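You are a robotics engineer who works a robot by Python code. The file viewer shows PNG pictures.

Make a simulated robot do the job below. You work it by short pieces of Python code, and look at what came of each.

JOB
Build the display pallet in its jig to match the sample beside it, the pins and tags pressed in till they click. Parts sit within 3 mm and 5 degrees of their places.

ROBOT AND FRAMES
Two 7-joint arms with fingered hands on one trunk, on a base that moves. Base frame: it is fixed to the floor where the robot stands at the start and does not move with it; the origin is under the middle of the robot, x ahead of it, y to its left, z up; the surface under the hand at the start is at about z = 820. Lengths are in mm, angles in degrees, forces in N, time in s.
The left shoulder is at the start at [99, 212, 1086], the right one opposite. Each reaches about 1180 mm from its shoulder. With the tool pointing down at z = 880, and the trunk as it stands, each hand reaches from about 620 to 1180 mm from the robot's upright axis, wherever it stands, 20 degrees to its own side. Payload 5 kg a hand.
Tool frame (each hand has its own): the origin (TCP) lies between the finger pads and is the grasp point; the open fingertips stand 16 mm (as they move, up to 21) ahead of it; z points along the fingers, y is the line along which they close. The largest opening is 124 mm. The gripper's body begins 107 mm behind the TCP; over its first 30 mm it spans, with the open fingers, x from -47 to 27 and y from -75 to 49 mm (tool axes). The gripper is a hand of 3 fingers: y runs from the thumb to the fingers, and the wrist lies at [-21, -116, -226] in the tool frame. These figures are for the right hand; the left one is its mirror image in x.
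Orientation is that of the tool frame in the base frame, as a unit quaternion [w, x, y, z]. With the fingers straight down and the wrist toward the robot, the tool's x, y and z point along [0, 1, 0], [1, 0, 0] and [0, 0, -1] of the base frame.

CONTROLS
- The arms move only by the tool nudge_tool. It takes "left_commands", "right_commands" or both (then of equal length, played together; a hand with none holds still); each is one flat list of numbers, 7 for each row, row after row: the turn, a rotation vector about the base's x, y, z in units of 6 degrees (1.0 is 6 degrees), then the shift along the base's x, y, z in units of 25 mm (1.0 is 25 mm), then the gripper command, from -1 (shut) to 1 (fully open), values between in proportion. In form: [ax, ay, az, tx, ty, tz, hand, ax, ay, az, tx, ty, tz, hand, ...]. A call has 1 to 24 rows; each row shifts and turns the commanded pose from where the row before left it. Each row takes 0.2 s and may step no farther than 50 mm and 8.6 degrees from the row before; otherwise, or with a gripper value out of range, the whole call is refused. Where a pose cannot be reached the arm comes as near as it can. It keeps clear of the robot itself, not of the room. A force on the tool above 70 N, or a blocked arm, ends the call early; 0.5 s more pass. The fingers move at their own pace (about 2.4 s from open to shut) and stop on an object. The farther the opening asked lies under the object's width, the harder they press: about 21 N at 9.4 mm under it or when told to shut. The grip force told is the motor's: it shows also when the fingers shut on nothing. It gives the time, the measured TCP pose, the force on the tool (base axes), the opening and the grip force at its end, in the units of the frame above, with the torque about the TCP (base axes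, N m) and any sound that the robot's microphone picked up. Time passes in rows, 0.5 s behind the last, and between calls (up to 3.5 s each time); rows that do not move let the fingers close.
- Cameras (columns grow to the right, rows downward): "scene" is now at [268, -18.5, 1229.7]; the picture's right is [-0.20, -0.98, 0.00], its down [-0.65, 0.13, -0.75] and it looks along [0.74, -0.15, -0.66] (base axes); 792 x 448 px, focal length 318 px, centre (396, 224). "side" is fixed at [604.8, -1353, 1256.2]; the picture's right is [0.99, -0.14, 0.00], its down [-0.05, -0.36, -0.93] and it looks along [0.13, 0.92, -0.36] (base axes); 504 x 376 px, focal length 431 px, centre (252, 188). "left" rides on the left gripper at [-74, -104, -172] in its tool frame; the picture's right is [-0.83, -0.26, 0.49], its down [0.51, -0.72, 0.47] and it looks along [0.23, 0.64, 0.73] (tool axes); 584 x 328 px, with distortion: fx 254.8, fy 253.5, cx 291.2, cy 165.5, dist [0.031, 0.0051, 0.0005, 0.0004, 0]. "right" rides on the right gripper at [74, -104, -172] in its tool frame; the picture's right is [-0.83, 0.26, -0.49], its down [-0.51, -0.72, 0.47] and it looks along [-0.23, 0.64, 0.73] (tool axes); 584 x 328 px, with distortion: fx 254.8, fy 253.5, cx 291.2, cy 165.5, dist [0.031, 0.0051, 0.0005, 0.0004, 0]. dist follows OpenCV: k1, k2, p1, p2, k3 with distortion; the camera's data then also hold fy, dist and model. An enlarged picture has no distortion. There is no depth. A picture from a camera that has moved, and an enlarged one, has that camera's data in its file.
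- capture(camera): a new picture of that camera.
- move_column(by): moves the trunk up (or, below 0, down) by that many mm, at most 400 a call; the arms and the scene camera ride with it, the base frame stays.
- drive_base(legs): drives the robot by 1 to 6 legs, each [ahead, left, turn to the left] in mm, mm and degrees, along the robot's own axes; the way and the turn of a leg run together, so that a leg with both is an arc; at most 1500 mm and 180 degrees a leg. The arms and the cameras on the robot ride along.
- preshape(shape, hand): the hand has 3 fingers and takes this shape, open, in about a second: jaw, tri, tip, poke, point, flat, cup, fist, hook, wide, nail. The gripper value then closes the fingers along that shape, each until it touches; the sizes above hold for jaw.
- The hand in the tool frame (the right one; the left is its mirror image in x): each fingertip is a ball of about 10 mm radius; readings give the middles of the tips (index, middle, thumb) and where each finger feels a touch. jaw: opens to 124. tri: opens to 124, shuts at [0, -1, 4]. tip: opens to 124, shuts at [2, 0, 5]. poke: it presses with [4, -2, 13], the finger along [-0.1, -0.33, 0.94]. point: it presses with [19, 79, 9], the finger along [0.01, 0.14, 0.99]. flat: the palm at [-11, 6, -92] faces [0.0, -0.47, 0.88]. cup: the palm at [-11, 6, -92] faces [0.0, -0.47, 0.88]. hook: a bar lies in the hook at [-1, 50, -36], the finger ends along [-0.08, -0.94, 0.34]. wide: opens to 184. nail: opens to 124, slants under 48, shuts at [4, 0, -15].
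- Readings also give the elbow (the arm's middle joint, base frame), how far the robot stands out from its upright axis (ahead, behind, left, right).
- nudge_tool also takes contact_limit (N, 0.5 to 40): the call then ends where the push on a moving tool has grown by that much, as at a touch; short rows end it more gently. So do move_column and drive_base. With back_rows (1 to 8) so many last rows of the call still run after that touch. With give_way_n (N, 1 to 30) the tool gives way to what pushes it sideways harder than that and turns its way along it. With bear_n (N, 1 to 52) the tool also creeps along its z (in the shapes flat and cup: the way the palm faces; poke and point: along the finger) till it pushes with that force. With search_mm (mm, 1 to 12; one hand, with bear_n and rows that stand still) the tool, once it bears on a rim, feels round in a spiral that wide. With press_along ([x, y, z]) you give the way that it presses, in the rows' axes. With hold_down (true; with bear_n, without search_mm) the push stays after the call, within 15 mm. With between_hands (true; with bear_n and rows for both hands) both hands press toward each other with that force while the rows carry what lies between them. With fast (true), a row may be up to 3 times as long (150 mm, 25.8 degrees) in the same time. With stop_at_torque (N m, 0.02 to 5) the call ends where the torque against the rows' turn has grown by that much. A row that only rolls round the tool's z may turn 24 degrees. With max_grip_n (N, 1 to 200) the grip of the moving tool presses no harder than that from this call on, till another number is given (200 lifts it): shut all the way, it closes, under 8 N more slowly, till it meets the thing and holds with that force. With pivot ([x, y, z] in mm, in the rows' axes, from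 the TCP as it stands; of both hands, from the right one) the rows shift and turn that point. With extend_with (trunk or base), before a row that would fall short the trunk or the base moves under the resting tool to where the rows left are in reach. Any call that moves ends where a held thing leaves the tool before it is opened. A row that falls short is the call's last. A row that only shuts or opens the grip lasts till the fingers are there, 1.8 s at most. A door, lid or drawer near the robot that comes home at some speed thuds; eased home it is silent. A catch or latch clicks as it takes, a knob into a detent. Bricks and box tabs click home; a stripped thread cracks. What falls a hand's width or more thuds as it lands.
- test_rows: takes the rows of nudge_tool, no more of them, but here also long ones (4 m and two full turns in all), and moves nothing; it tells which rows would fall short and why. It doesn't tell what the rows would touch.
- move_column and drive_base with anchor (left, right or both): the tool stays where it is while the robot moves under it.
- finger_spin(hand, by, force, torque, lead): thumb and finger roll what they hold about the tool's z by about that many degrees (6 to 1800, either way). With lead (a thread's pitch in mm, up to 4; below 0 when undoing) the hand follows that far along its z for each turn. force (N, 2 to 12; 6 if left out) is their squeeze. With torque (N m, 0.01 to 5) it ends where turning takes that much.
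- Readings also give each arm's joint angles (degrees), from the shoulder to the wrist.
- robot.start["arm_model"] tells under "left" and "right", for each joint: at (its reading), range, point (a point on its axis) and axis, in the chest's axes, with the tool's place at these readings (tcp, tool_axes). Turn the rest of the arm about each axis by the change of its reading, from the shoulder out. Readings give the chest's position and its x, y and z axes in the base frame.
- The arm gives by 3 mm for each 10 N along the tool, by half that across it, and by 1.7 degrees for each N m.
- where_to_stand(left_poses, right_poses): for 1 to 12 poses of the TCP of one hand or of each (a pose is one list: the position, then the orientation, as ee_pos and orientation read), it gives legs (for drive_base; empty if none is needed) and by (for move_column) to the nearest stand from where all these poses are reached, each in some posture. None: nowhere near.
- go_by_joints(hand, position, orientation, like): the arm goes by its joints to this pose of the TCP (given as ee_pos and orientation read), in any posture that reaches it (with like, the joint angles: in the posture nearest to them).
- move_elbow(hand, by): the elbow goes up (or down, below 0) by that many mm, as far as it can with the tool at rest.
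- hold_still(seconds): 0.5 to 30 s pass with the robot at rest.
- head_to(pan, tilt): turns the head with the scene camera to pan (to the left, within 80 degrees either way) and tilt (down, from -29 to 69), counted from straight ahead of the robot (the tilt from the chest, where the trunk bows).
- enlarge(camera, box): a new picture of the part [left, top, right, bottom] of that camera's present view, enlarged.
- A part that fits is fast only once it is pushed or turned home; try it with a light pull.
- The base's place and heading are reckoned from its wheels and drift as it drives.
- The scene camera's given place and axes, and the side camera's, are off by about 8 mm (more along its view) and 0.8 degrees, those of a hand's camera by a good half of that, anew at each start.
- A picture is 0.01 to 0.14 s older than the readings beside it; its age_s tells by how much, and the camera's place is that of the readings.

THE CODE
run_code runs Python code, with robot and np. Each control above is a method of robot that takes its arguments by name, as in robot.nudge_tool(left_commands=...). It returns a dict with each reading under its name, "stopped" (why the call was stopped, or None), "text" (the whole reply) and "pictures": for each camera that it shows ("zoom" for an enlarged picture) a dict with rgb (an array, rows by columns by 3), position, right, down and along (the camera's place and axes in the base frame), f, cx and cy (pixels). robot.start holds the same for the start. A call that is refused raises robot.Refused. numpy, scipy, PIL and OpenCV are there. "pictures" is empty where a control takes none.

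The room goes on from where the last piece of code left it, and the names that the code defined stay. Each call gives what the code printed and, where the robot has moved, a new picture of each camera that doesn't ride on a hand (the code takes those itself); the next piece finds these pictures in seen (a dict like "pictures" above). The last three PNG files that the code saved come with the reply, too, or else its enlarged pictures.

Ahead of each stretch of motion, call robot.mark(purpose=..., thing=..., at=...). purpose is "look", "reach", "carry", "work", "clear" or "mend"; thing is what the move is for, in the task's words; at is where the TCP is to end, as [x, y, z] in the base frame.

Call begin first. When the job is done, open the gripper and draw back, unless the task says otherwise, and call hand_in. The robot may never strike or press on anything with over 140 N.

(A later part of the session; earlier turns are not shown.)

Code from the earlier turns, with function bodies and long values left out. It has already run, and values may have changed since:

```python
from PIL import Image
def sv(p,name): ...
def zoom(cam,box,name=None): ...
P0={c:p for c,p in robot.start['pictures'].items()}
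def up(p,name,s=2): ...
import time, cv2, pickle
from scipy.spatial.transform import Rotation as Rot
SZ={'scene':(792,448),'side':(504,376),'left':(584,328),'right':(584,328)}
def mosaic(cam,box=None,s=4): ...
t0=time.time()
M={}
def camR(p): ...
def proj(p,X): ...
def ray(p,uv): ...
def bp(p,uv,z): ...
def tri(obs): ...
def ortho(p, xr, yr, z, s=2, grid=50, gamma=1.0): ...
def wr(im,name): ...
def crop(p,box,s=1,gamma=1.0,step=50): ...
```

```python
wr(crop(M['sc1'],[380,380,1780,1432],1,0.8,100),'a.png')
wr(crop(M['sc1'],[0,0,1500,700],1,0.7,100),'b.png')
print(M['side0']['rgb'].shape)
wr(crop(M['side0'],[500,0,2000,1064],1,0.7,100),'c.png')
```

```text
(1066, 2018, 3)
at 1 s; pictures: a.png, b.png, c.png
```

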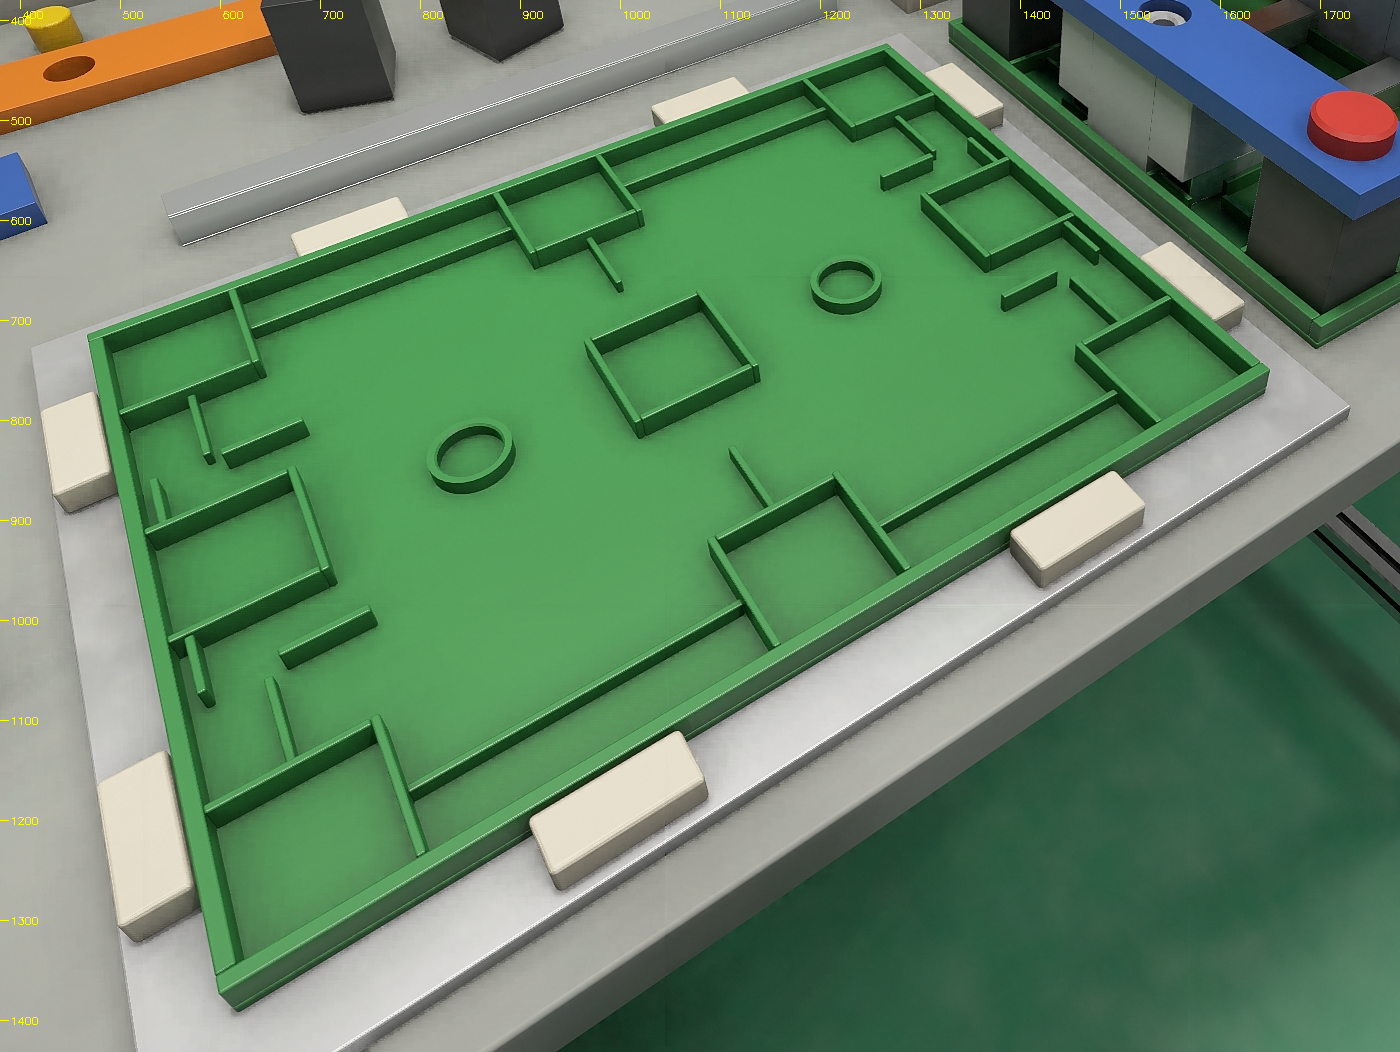

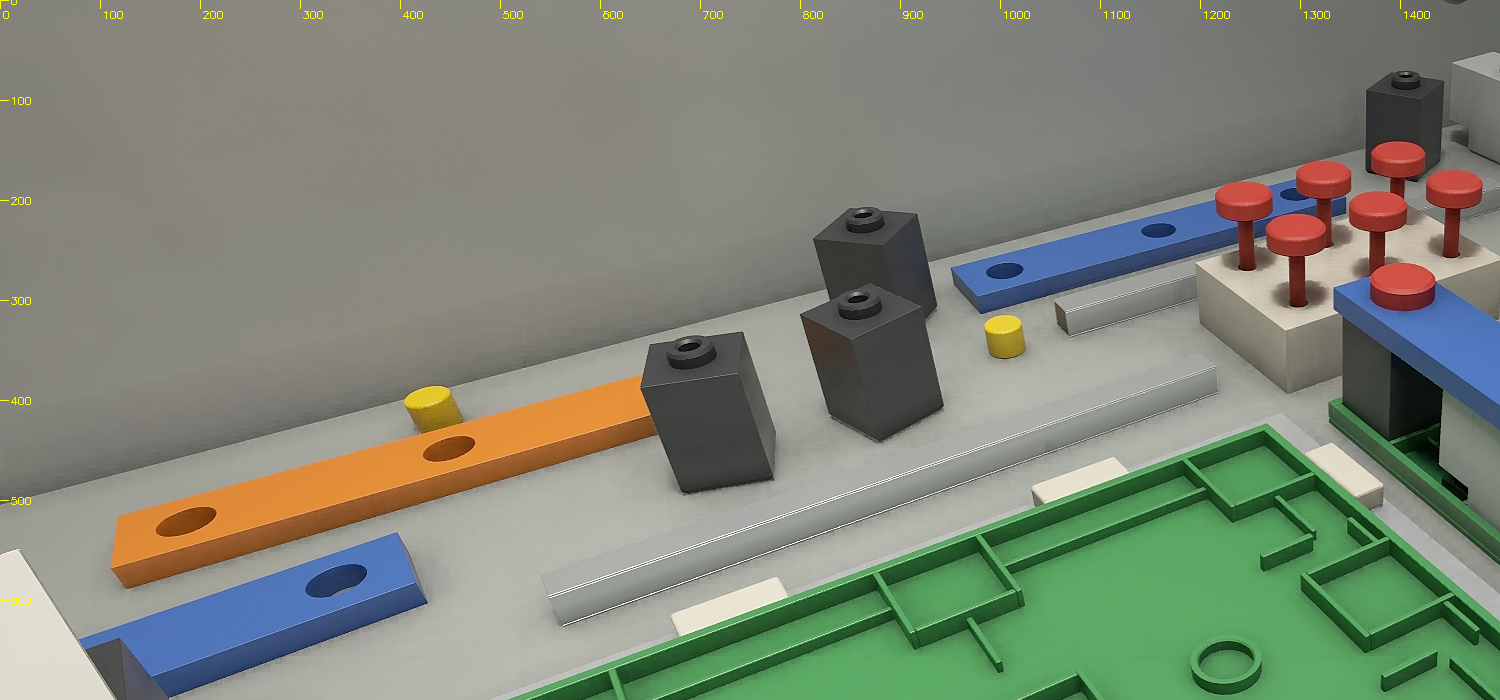

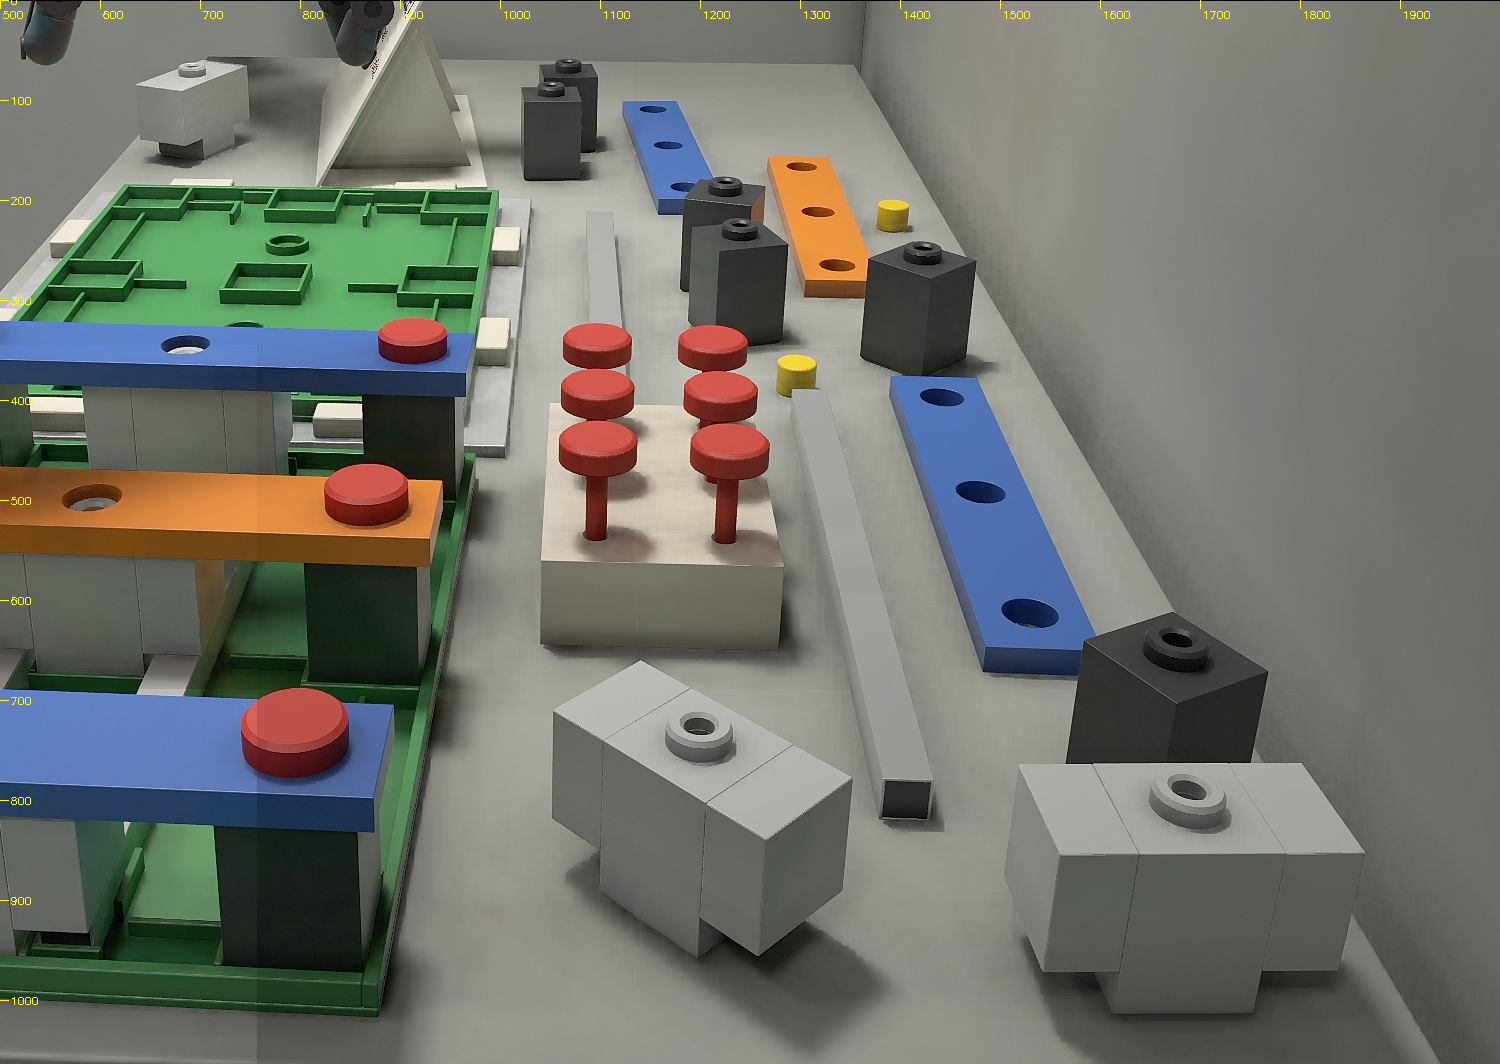

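```python
wr(crop(M['l0'],[700,0,1714,978],1.3,0.8,100),'a.png')
wr(crop(M['sc1'],[1250,0,2350,780],1.3,0.6,100),'b.png')
wr(crop(M['side0'],[0,250,1050,1064],1.3,0.6,100),'c.png')
```

```text
at 1 s; pictures: a.png, b.png, c.png
```

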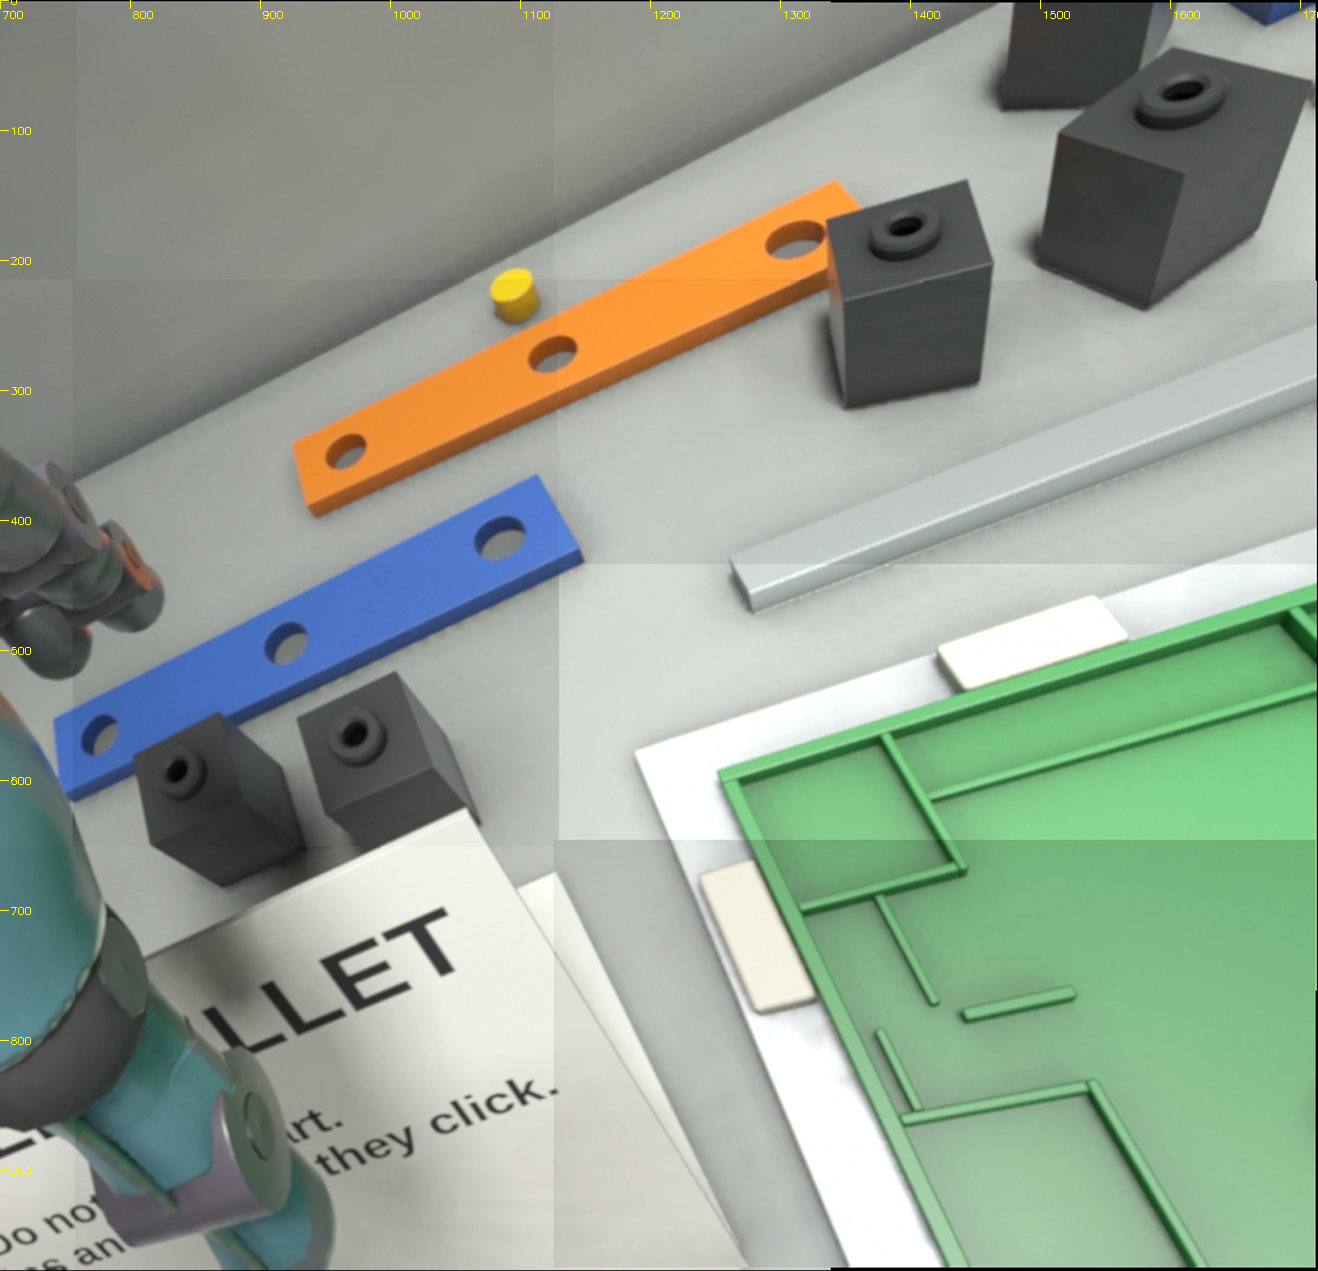

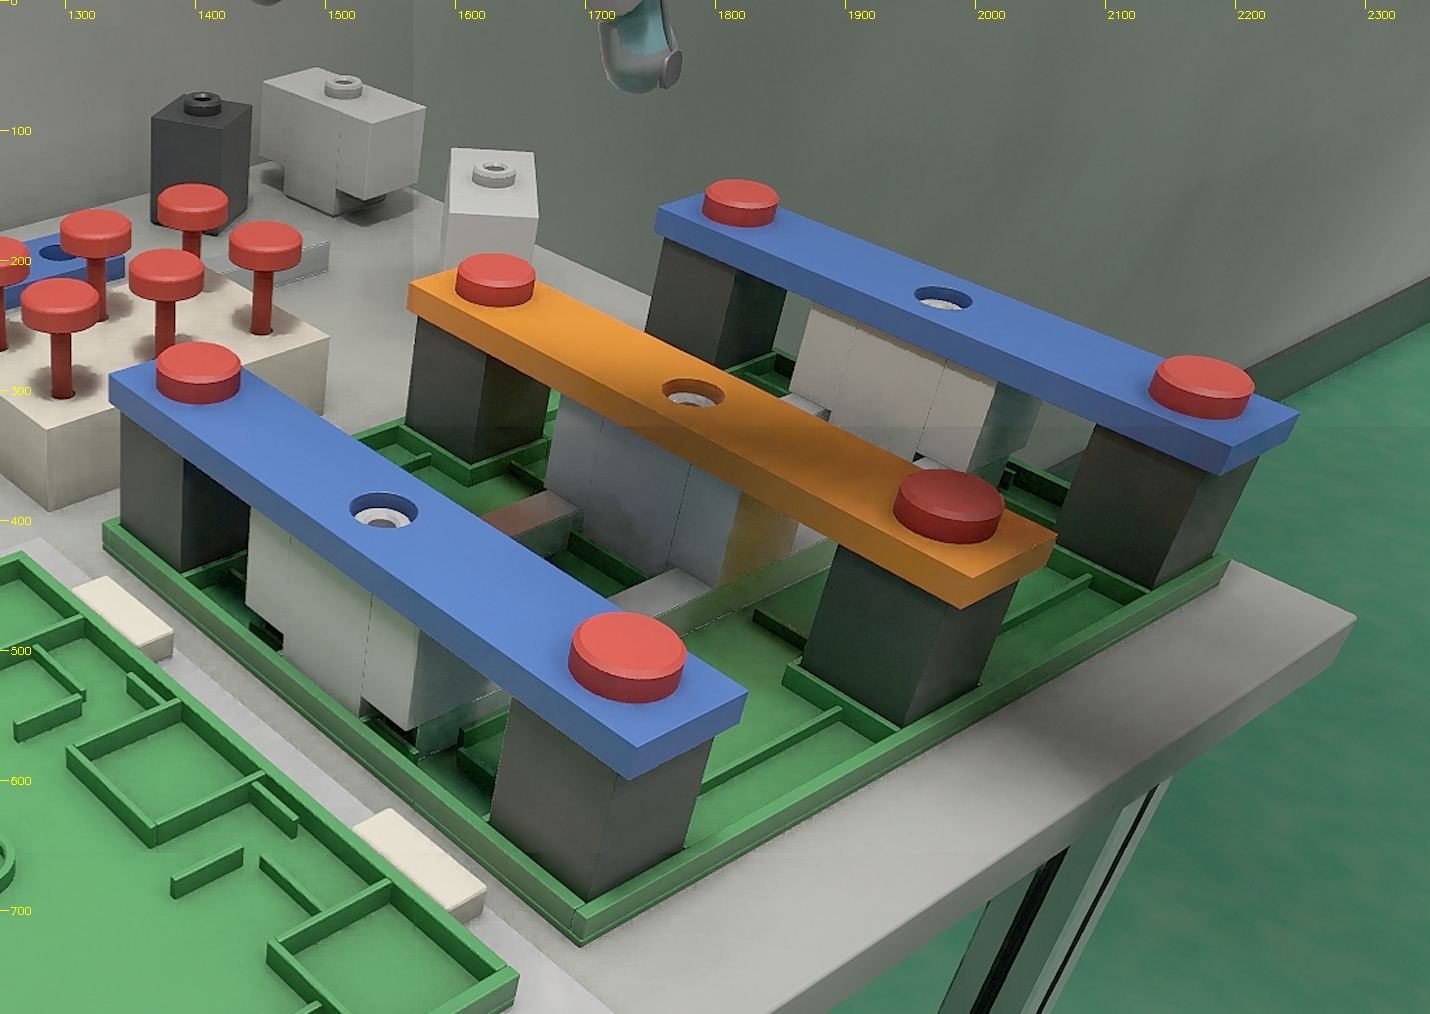

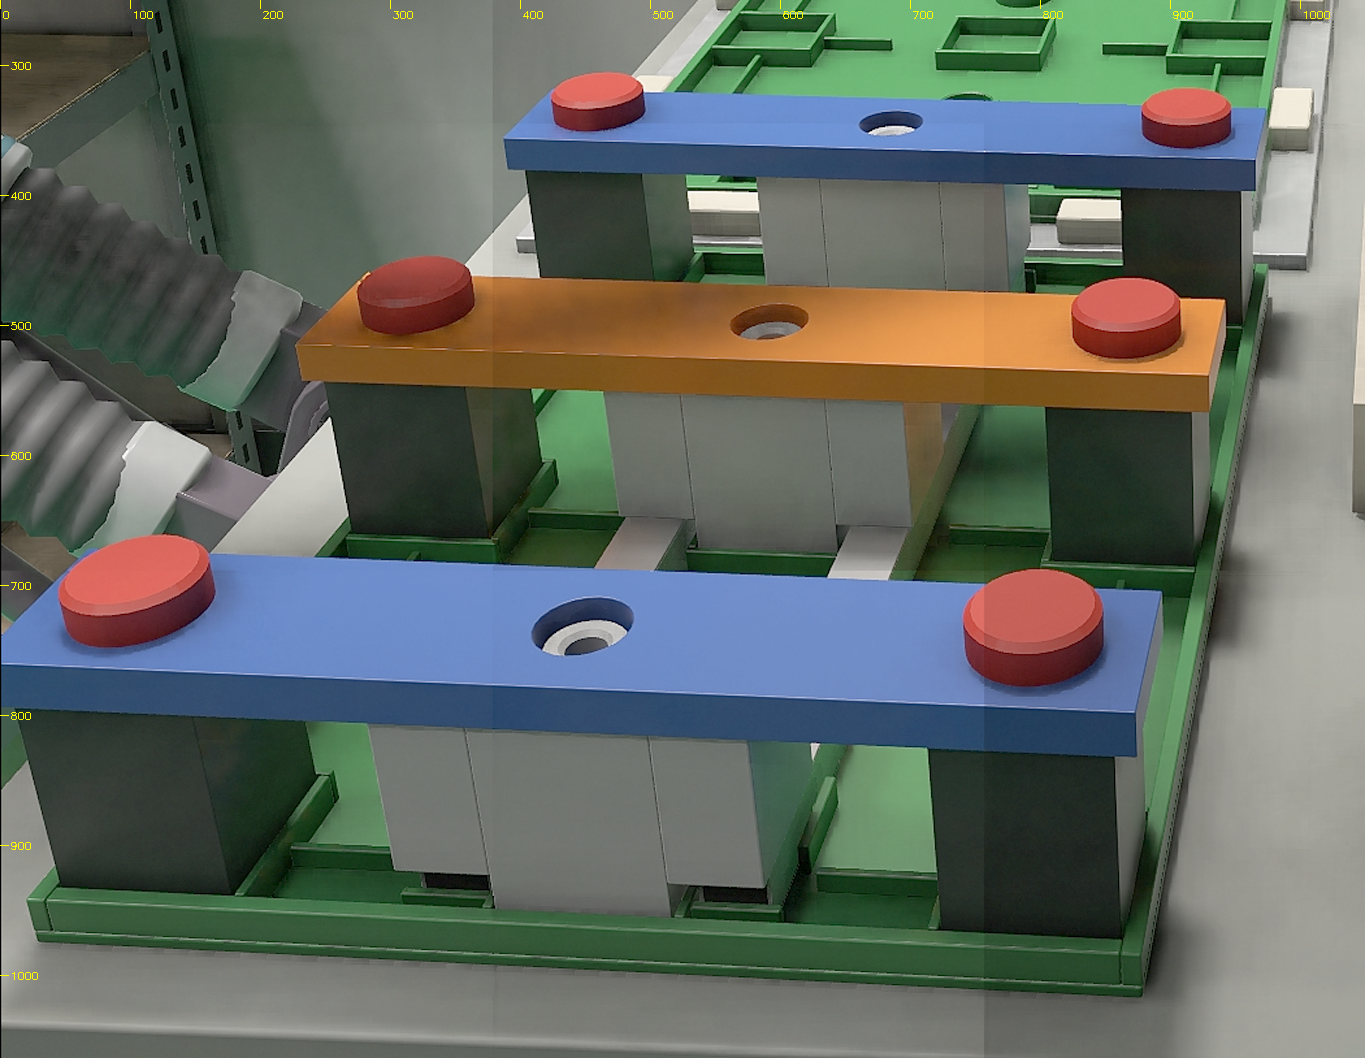

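```python
from scipy.optimize import least_squares
M['sc0']=dict(P0['scene']);M['sc0']['cam']='scene'
L=lambda x,y:(700+x/1.3,y/1.3)
B=lambda x,y:(1250+x/1.3,y/1.3)
C=lambda x,y:(x/1.3,250+y/1.3)
OBS={
'sc1':dict(tFL=(468,717),tFR=(1267,424),tNR=(1649,750),tNL=(597,1356),ringR=(1226,659),ringL=(851,829),B3=(690,346),B4=(858,298),B5=(864,215),B6=(1405,76),
 tag2=(1004,324),tag1=(428,397),oL=(186,521),oM=(449,448),b1R=(336,580),b2L=(1004,270),b2M=(1158,230),pNL=(1296,226),pFL=(1244,193),pNM=(1377,203),pFM=(1323,171),pNR=(1454,180),pFR=(1398,151),
 sp1F=B(198,359),sp1N=B(628,642),sp2F=B(496,268),sp2N=B(950,494),sp3F=B(741,193),sp3N=B(1203,376),sh1=B(383,509),sh2=B(693,392),sh3=B(943,298),G2=B(494,168),G3=B(343,82)),
'r0':dict(tFR=(591,518),ringR=(153,578),B3=(449,56),B4=(571,152),B5=(709,141),tag2=(677,286),b2L=(765,273),b2M=(875,368),pNL=(798,455),pFL=(841,400),pNM=(877,518),sp1F=(729,572),sh1=(561,785),G2=(1172,728)),
'side0':dict(tFL=(998,190),tNL=(624,185),ringL=(787,241),B3=(1225,182),B4=(1240,225),B5=(1422,247),B6=(1676,639),B1=(1068,62),B2=(1051,86),tag1=(1393,205),tag2=(1296,363),oL=(1301,166),oM=(1318,211),oR=(1337,265),
 b1L=(1153,109),b1M=(1168,145),b2L=(1441,397),b2M=(1480,491),b2R=(1530,612),pNL=(1097,336),pFL=(1212,338),pNM=(1097,383),pFM=(1220,385),pNR=(1098,439),pFR=(1229,441),
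 sp1F=C(1187,105),sp1N=C(597,89),sp2F=C(1127,303),sp2N=C(415,280),sp3F=C(1034,604),sp3N=C(135,568),sh1=C(891,123),sh2=C(769,321),sh3=C(583,626),G2=(1199,726),G3=(1687,790),G1=(692,67)),
'l0':dict(tFL=L(718,771),B3=L(905,226),B4=L(1185,92),B2=L(355,735),B1=L(177,771),tag1=L(512,286),oL=L(346,451),oM=L(553,354),oR=L(796,239),b1L=L(100,735),b1M=L(286,643),b1R=L(500,537)),
'sc0':dict(G1=(222.5,302.5),tFL=(371,200.3),tFR=(567.5,199.7),tNL=(362,336.5),tNR=(662.5,333),B3=(434,136.3),B4=(473,136)),
}
ZC=dict(t='zt',ring='zr',B='zb',G='zb',tag='ztag',o='zp',b='zp',p='zpin',sp='zsp',sh='zsh')
import re
def zc(n):
    for k in sorted(ZC,key=lambda k:-len(k)):
        if n.startswith(k): return ZC[k]
CAMS=['scene','side','left','right']
COR={c:np.zeros(6) for c in CAMS}
def cor(p,c=None):
    c=COR[p['cam']] if c is None else c
    R=camR(p); R2=Rot.from_rotvec(np.radians(c[:3])).as_matrix().T@R
    q=dict(p); q['position']=np.asarray(p['position'],float)+R.T@c[3:]; q['right'],q['down'],q['along']=R2
    return q
names=sorted({n for v in OBS.values() for n in v}); zs=sorted(set(ZC.values()))
z0=dict(zt=850,zr=845,zb=905,ztag=850,zp=845,zpin=915,zsp=930,zsh=920)
x0=[np.zeros(24),[z0[z] for z in zs]]
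for n in names:
    v=[k for k in OBS if n in OBS[k]][0]; x0.append(bp(M[v],OBS[v][n],z0[zc(n)])[:2])
x0=np.concatenate(x0)
def res(x):
    cs={c:x[6*i:6*i+6] for i,c in enumerate(CAMS)}
    Z=dict(zip(zs,x[24:24+len(zs)])); XY=dict(zip(names,x[24+len(zs):].reshape(-1,2)))
    r=[]
    for v,o in OBS.items():
        p=cor(M[v],cs[M[v]['cam']])
        X=np.array([[*XY[n],Z[zc(n)]] for n in o]); r.append((proj(p,X)-np.array(list(o.values()))).ravel()/(1.0 if v!='sc0' else 0.7))
    for c in CAMS:
        k=1 if c in('scene','side') else 0.55
        r.append(cs[c][:3]/(0.5*k)); r.append(cs[c][3:]/(np.array([4,4,7])*k))
    return np.concatenate(r)
s=least_squares(res,x0,loss='soft_l1')
x=s.x
for i,c in enumerate(CAMS): COR[c]=x[6*i:6*i+6]; print(c,COR[c].round(2))
Z=dict(zip(zs,x[24:24+len(zs)])); XY=dict(zip(names,x[24+len(zs):].reshape(-1,2)))
print({k:round(v,1) for k,v in Z.items()})
for n in names: print(n,XY[n].round(1),end='; ')
print(np.sqrt(np.mean(s.fun**2)),np.abs(s.fun).max())
cov=np.linalg.inv(s.jac.T@s.jac); print(np.sqrt(np.diag(cov))[:40].round(2))
```

```text
scene [-0.06 -0.05 -0.08 -8.09  0.54 -3.87]
side [-0.89 -0.   -0.12  2.1  -7.49  2.68]
left [-0.19  0.06  0.16  0.27  1.89 -2.9 ]
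right [-0.09  0.13  0.04  2.88  2.35  5.58]
{'zb': np.float64(898.8), 'zp': np.float64(835.9), 'zpin': np.float64(916.9), 'zr': np.float64(840.3), 'zsh': np.float64(910.0), 'zsp': np.float64(921.2), 'zt': np.float64(844.1), 'ztag': np.float64(840.8)}
B1 [865.1 127.9]; B2 [836.6  48.9]; B3 [ 914.9 -232.1]; B4 [ 901.1 -322.8]; B5 [1002.2 -381. ]; B6 [ 940.4 -820.6]; G1 [535.9 154.5]; G2 [ 745.1 -851. ]; G3 [ 898.7 -907.9]; b1L [957.6 191.8]; b1M [945.4  73. ]; b1R [933.4 -46.3]; b2L [ 988.8 -464.9]; b2M [ 965.2 -581.9]; b2R [ 942.  -698.9]; oL [1042.7   -3.8]; oM [1020.4 -121.5]; oR [ 997.8 -239.6]; pFL [ 824.8 -547.4]; pFM [ 814.4 -605.9]; pFR [ 803.5 -665.4]; pNL [ 766.2 -536.6]; pNM [ 755.6 -594.9]; pNR [ 745.1 -655.2]; ringL [ 610.2 -148.7]; ringR [ 579.4 -315.1]; sh1 [ 554.3 -503.6]; sh2 [ 519.9 -669.1]; sh3 [ 486.1 -835. ]; sp1F [ 671.7 -527.4]; sp1N [ 437.1 -479.3]; sp2F [ 637.7 -693.3]; sp2N [ 403.1 -644.5]; sp3F [ 603.7 -857.4]; sp3N [ 368.9 -809.3]; tFL [777.3 -62.4]; tFR [ 705.2 -454.8]; tNL [488.5  -9.5]; tNR [ 411.9 -400.9]; tag1 [1077.9 -128.7]; tag2 [ 914.  -416.6]; 0.6424921804799039 5.445773989333816
[0.08 0.12 0.09 1.43 2.22 1.95 0.04 0.13 0.08 3.51 3.54 5.33 0.2  0.18
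 0.14 1.75 2.19 2.89 0.16 0.16 0.13 2.43 2.02 2.94 3.38 3.55 3.31 3.51
 3.32 3.29 3.54 3.55 3.21 2.05 3.03 1.81 3.2  2.13 3.12 2.33]
at 1 s; pictures: none, as the robot has not moved
```

```python
TC=(XY['tFL']+XY['tFR']+XY['tNL']+XY['tNR'])/4
d=(XY['tFL']-XY['tFR'])+(XY['tNL']-XY['tNR']); TH=np.degrees(np.arctan2(d[1],d[0]))-90
print(TC,TH)
def R2(a): a=np.radians(a); return np.array([[np.cos(a),-np.sin(a)],[np.sin(a),np.cos(a)]])
def Rz(a): return Rot.from_euler('z',a,degrees=True).as_matrix()
def toT(X): X=np.array(X,float); X[...,:2]=(X[...,:2]-TC)@R2(TH); return X
def frT(X): X=np.array(X,float); X[...,:2]=X[...,:2]@R2(TH).T+TC; return X
def inT(p):
    q=dict(p); q['position']=toT(p['position'])
    for k in('right','down','along'): q[k]=Rz(-TH)@p[k]
    return q
for n in names: print(n,toT(XY[n]).round(1),end='; ')
for uv in [(0,500),(800,295),(1460,125)]: print(toT(bp(cor(M['sc1']),uv,823)).round(1))
for uv in [(1355,65),(1920,1040)]: print(toT(bp(cor(M['side0']),uv,823)).round(1))
wr(ortho(inT(cor(M['sc1'])),[-165,165],[-215,215],841,3.4,20),'a.png')
wr(ortho(inT(cor(M['r0'])),[-160,160],[-280,60],841,4,20),'b.png')
wr(ortho(inT(cor(M['side0'])),[-250,560],[-700,600],823,1.15,50),'c.png')
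```

```text
[ 595.74491277 -231.86586742] -10.740323094004282
B1 [197.6 403.6]; B2 [184.4 320.7]; B3 [313.6  59.2]; B4 [317.  -32.5]; B5 [427.1 -70.8]; B6 [ 448.4 -514.2]; G1 [-130.8  368.4]; G2 [ 262.1 -580.5]; G3 [ 423.6 -607.7]; b1L [276.5 483.6]; b1M [286.7 364.6]; b1R [297.1 245.2]; b2L [ 429.6 -155.7]; b2M [ 428.2 -275.1]; b2R [ 427.2 -394.4]; oL [396.6 307.4]; oM [396.6 187.5]; oR [396.5  67.3]; pFL [ 283.9 -267.3]; pFM [ 284.6 -326.7]; pFR [ 284.9 -387.2]; pNL [ 224.3 -267.6]; pNM [ 224.7 -326.9]; pNR [ 225.6 -388.1]; ringL [-1.3 84.4]; ringR [ -0.6 -84.8]; sh1 [   9.9 -274.6]; sh2 [   7.  -443.7]; sh3 [   4.7 -613. ]; sp1F [ 129.7 -276.2]; sp1N [-109.8 -272.6]; sp2F [ 127.2 -445.5]; sp2N [-112.3 -441.3]; sp3F [ 124.4 -613.1]; sp3N [-115.3 -609.6]; tFL [146.8 200.4]; tFR [ 149.1 -198.6]; tNL [-146.8  198.5]; tNR [-149.1 -200.3]; tag1 [454.5 191.3]; tag2 [ 347.1 -122.2]; [501.7 398.6 823. ]
[499.3 -31.5 823. ]
[ 497.7 -614.4  823. ]
[498.2 720.9 823. ]
[ 502.  -637.2  823. ]
at 1 s; pictures: a.png, b.png, c.png
```

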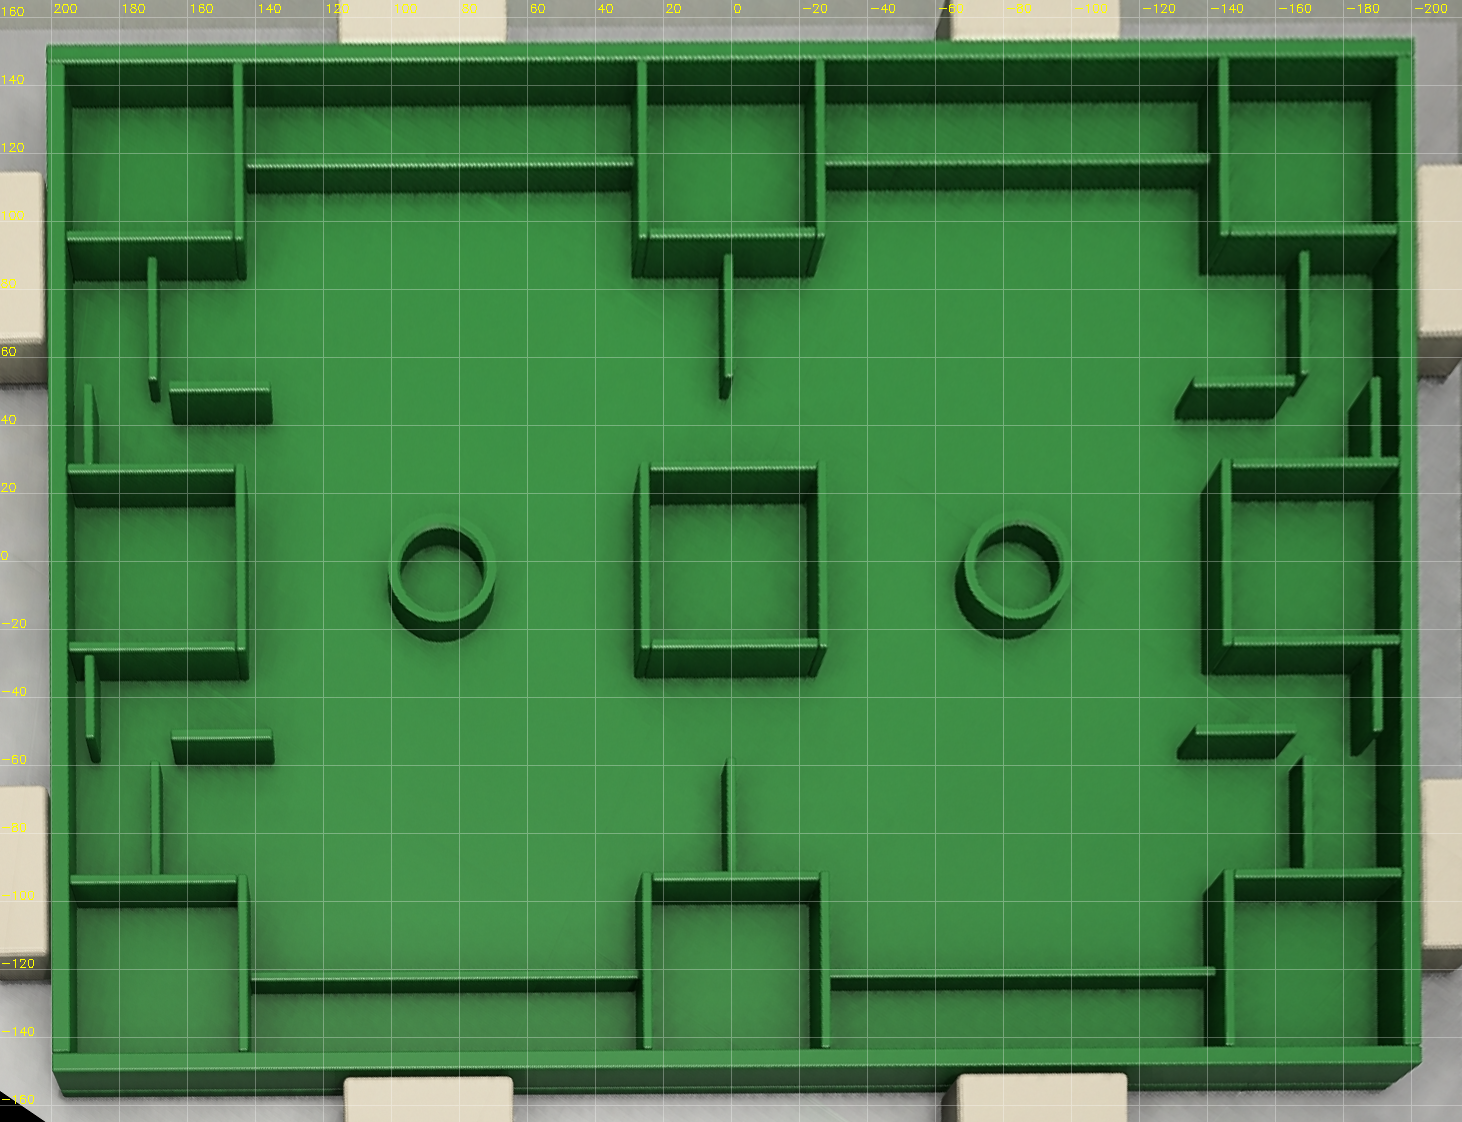

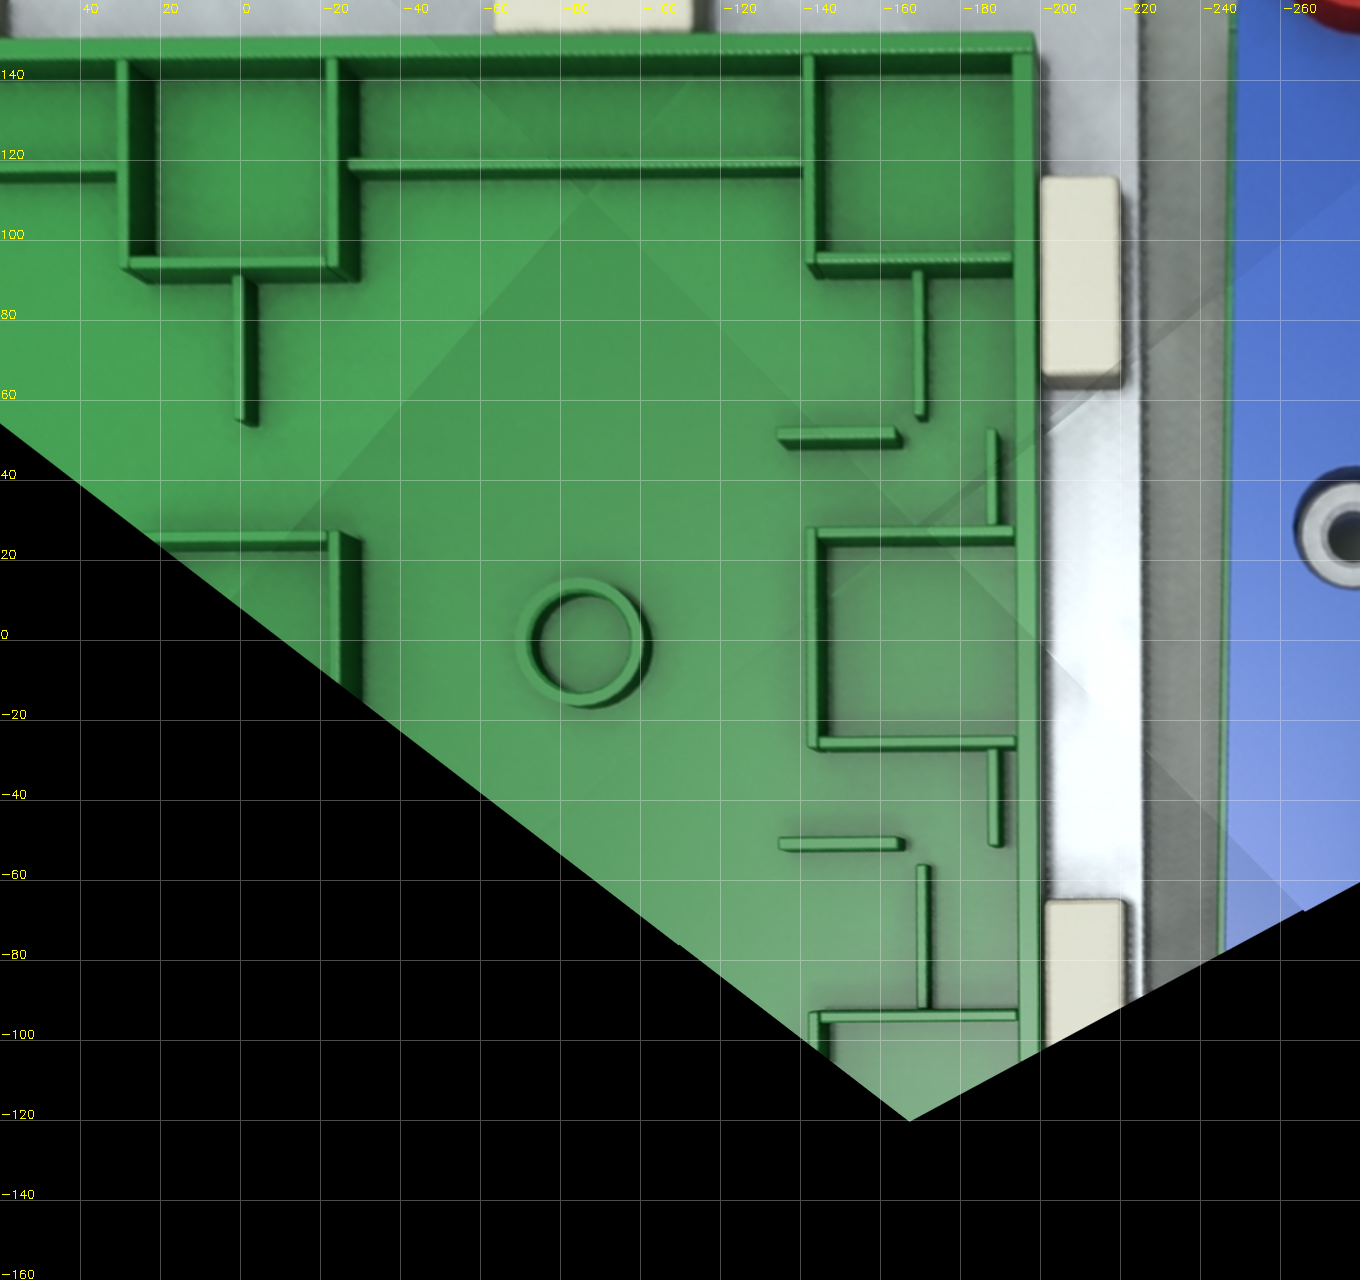

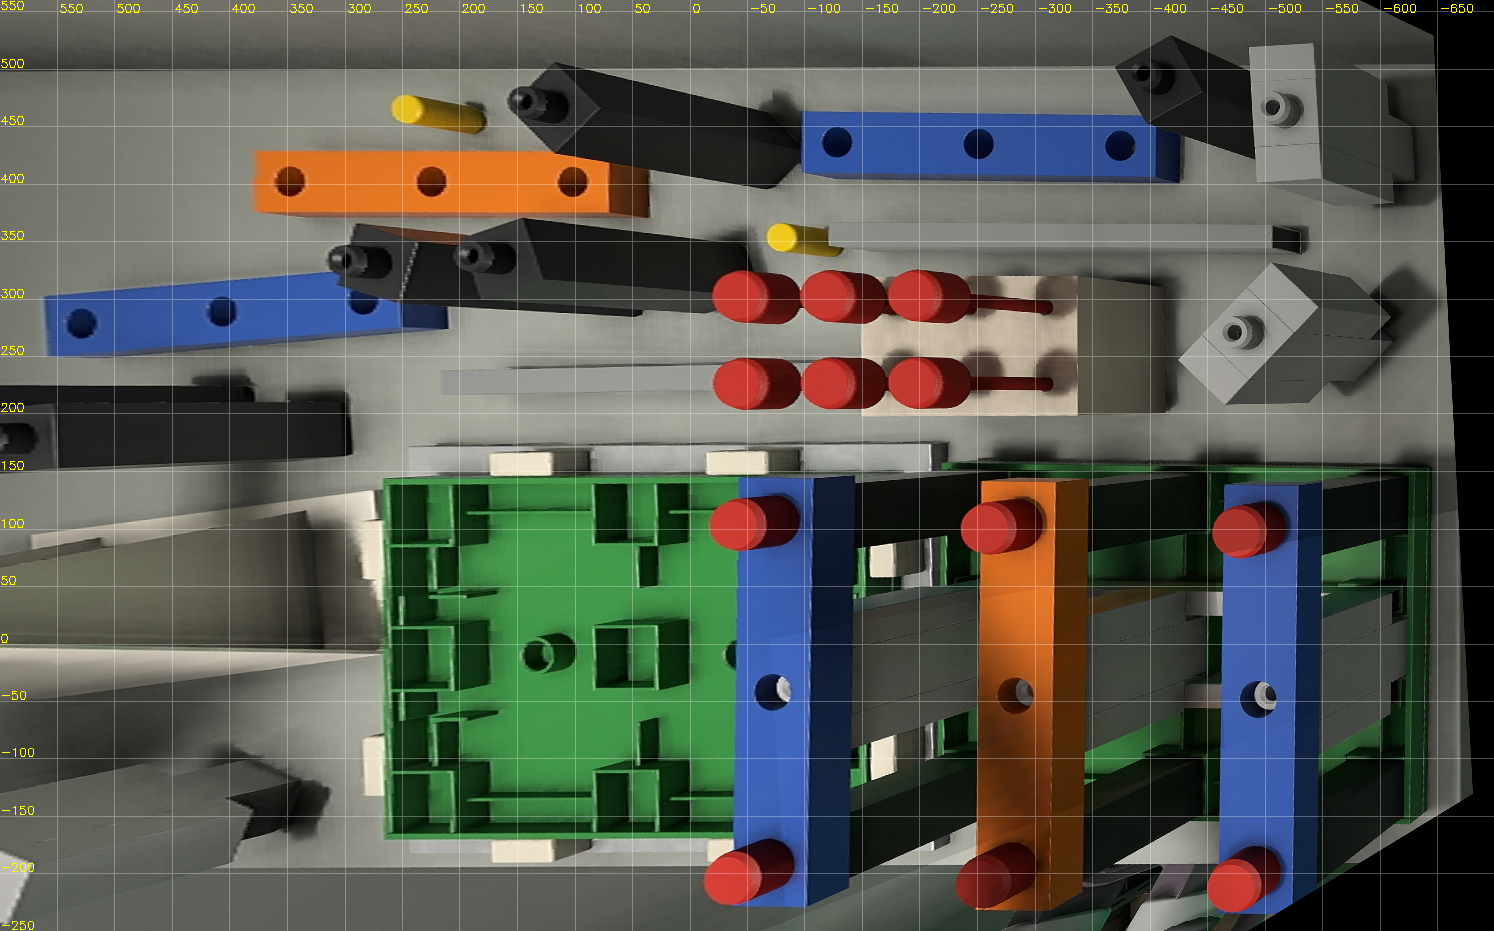

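```python
M['sideH']=mosaic('side',[0,0,290,150],4)
wr(crop(M['sideH'],[0,0,1160,600],1.2,0.7,100),'a.png')
M['scH']=mosaic('scene',[380,0,792,200],3)
wr(crop(M['scH'],[0,0,1236,600],1.2,0.7,100),'b.png')
for uv in [B(1250,360),B(1428,277)]: print(toT(bp(cor(M['sc1']),uv,80)).round(1))
for uv in [B(1260,405),B(1428,322)]: print(toT(bp(cor(M['sc1']),uv,0)).round(1))
print(toT([2.8,-0.7]))
```

```text
[  563.3 -2627.2    80. ]
[  555.2 -3182.4    80. ]
[  538.3 -2673.6     0. ]
[  531.6 -3211.1     0. ]
[-625.63726913  116.61618809]
at 1 s; pictures: a.png, b.png
```

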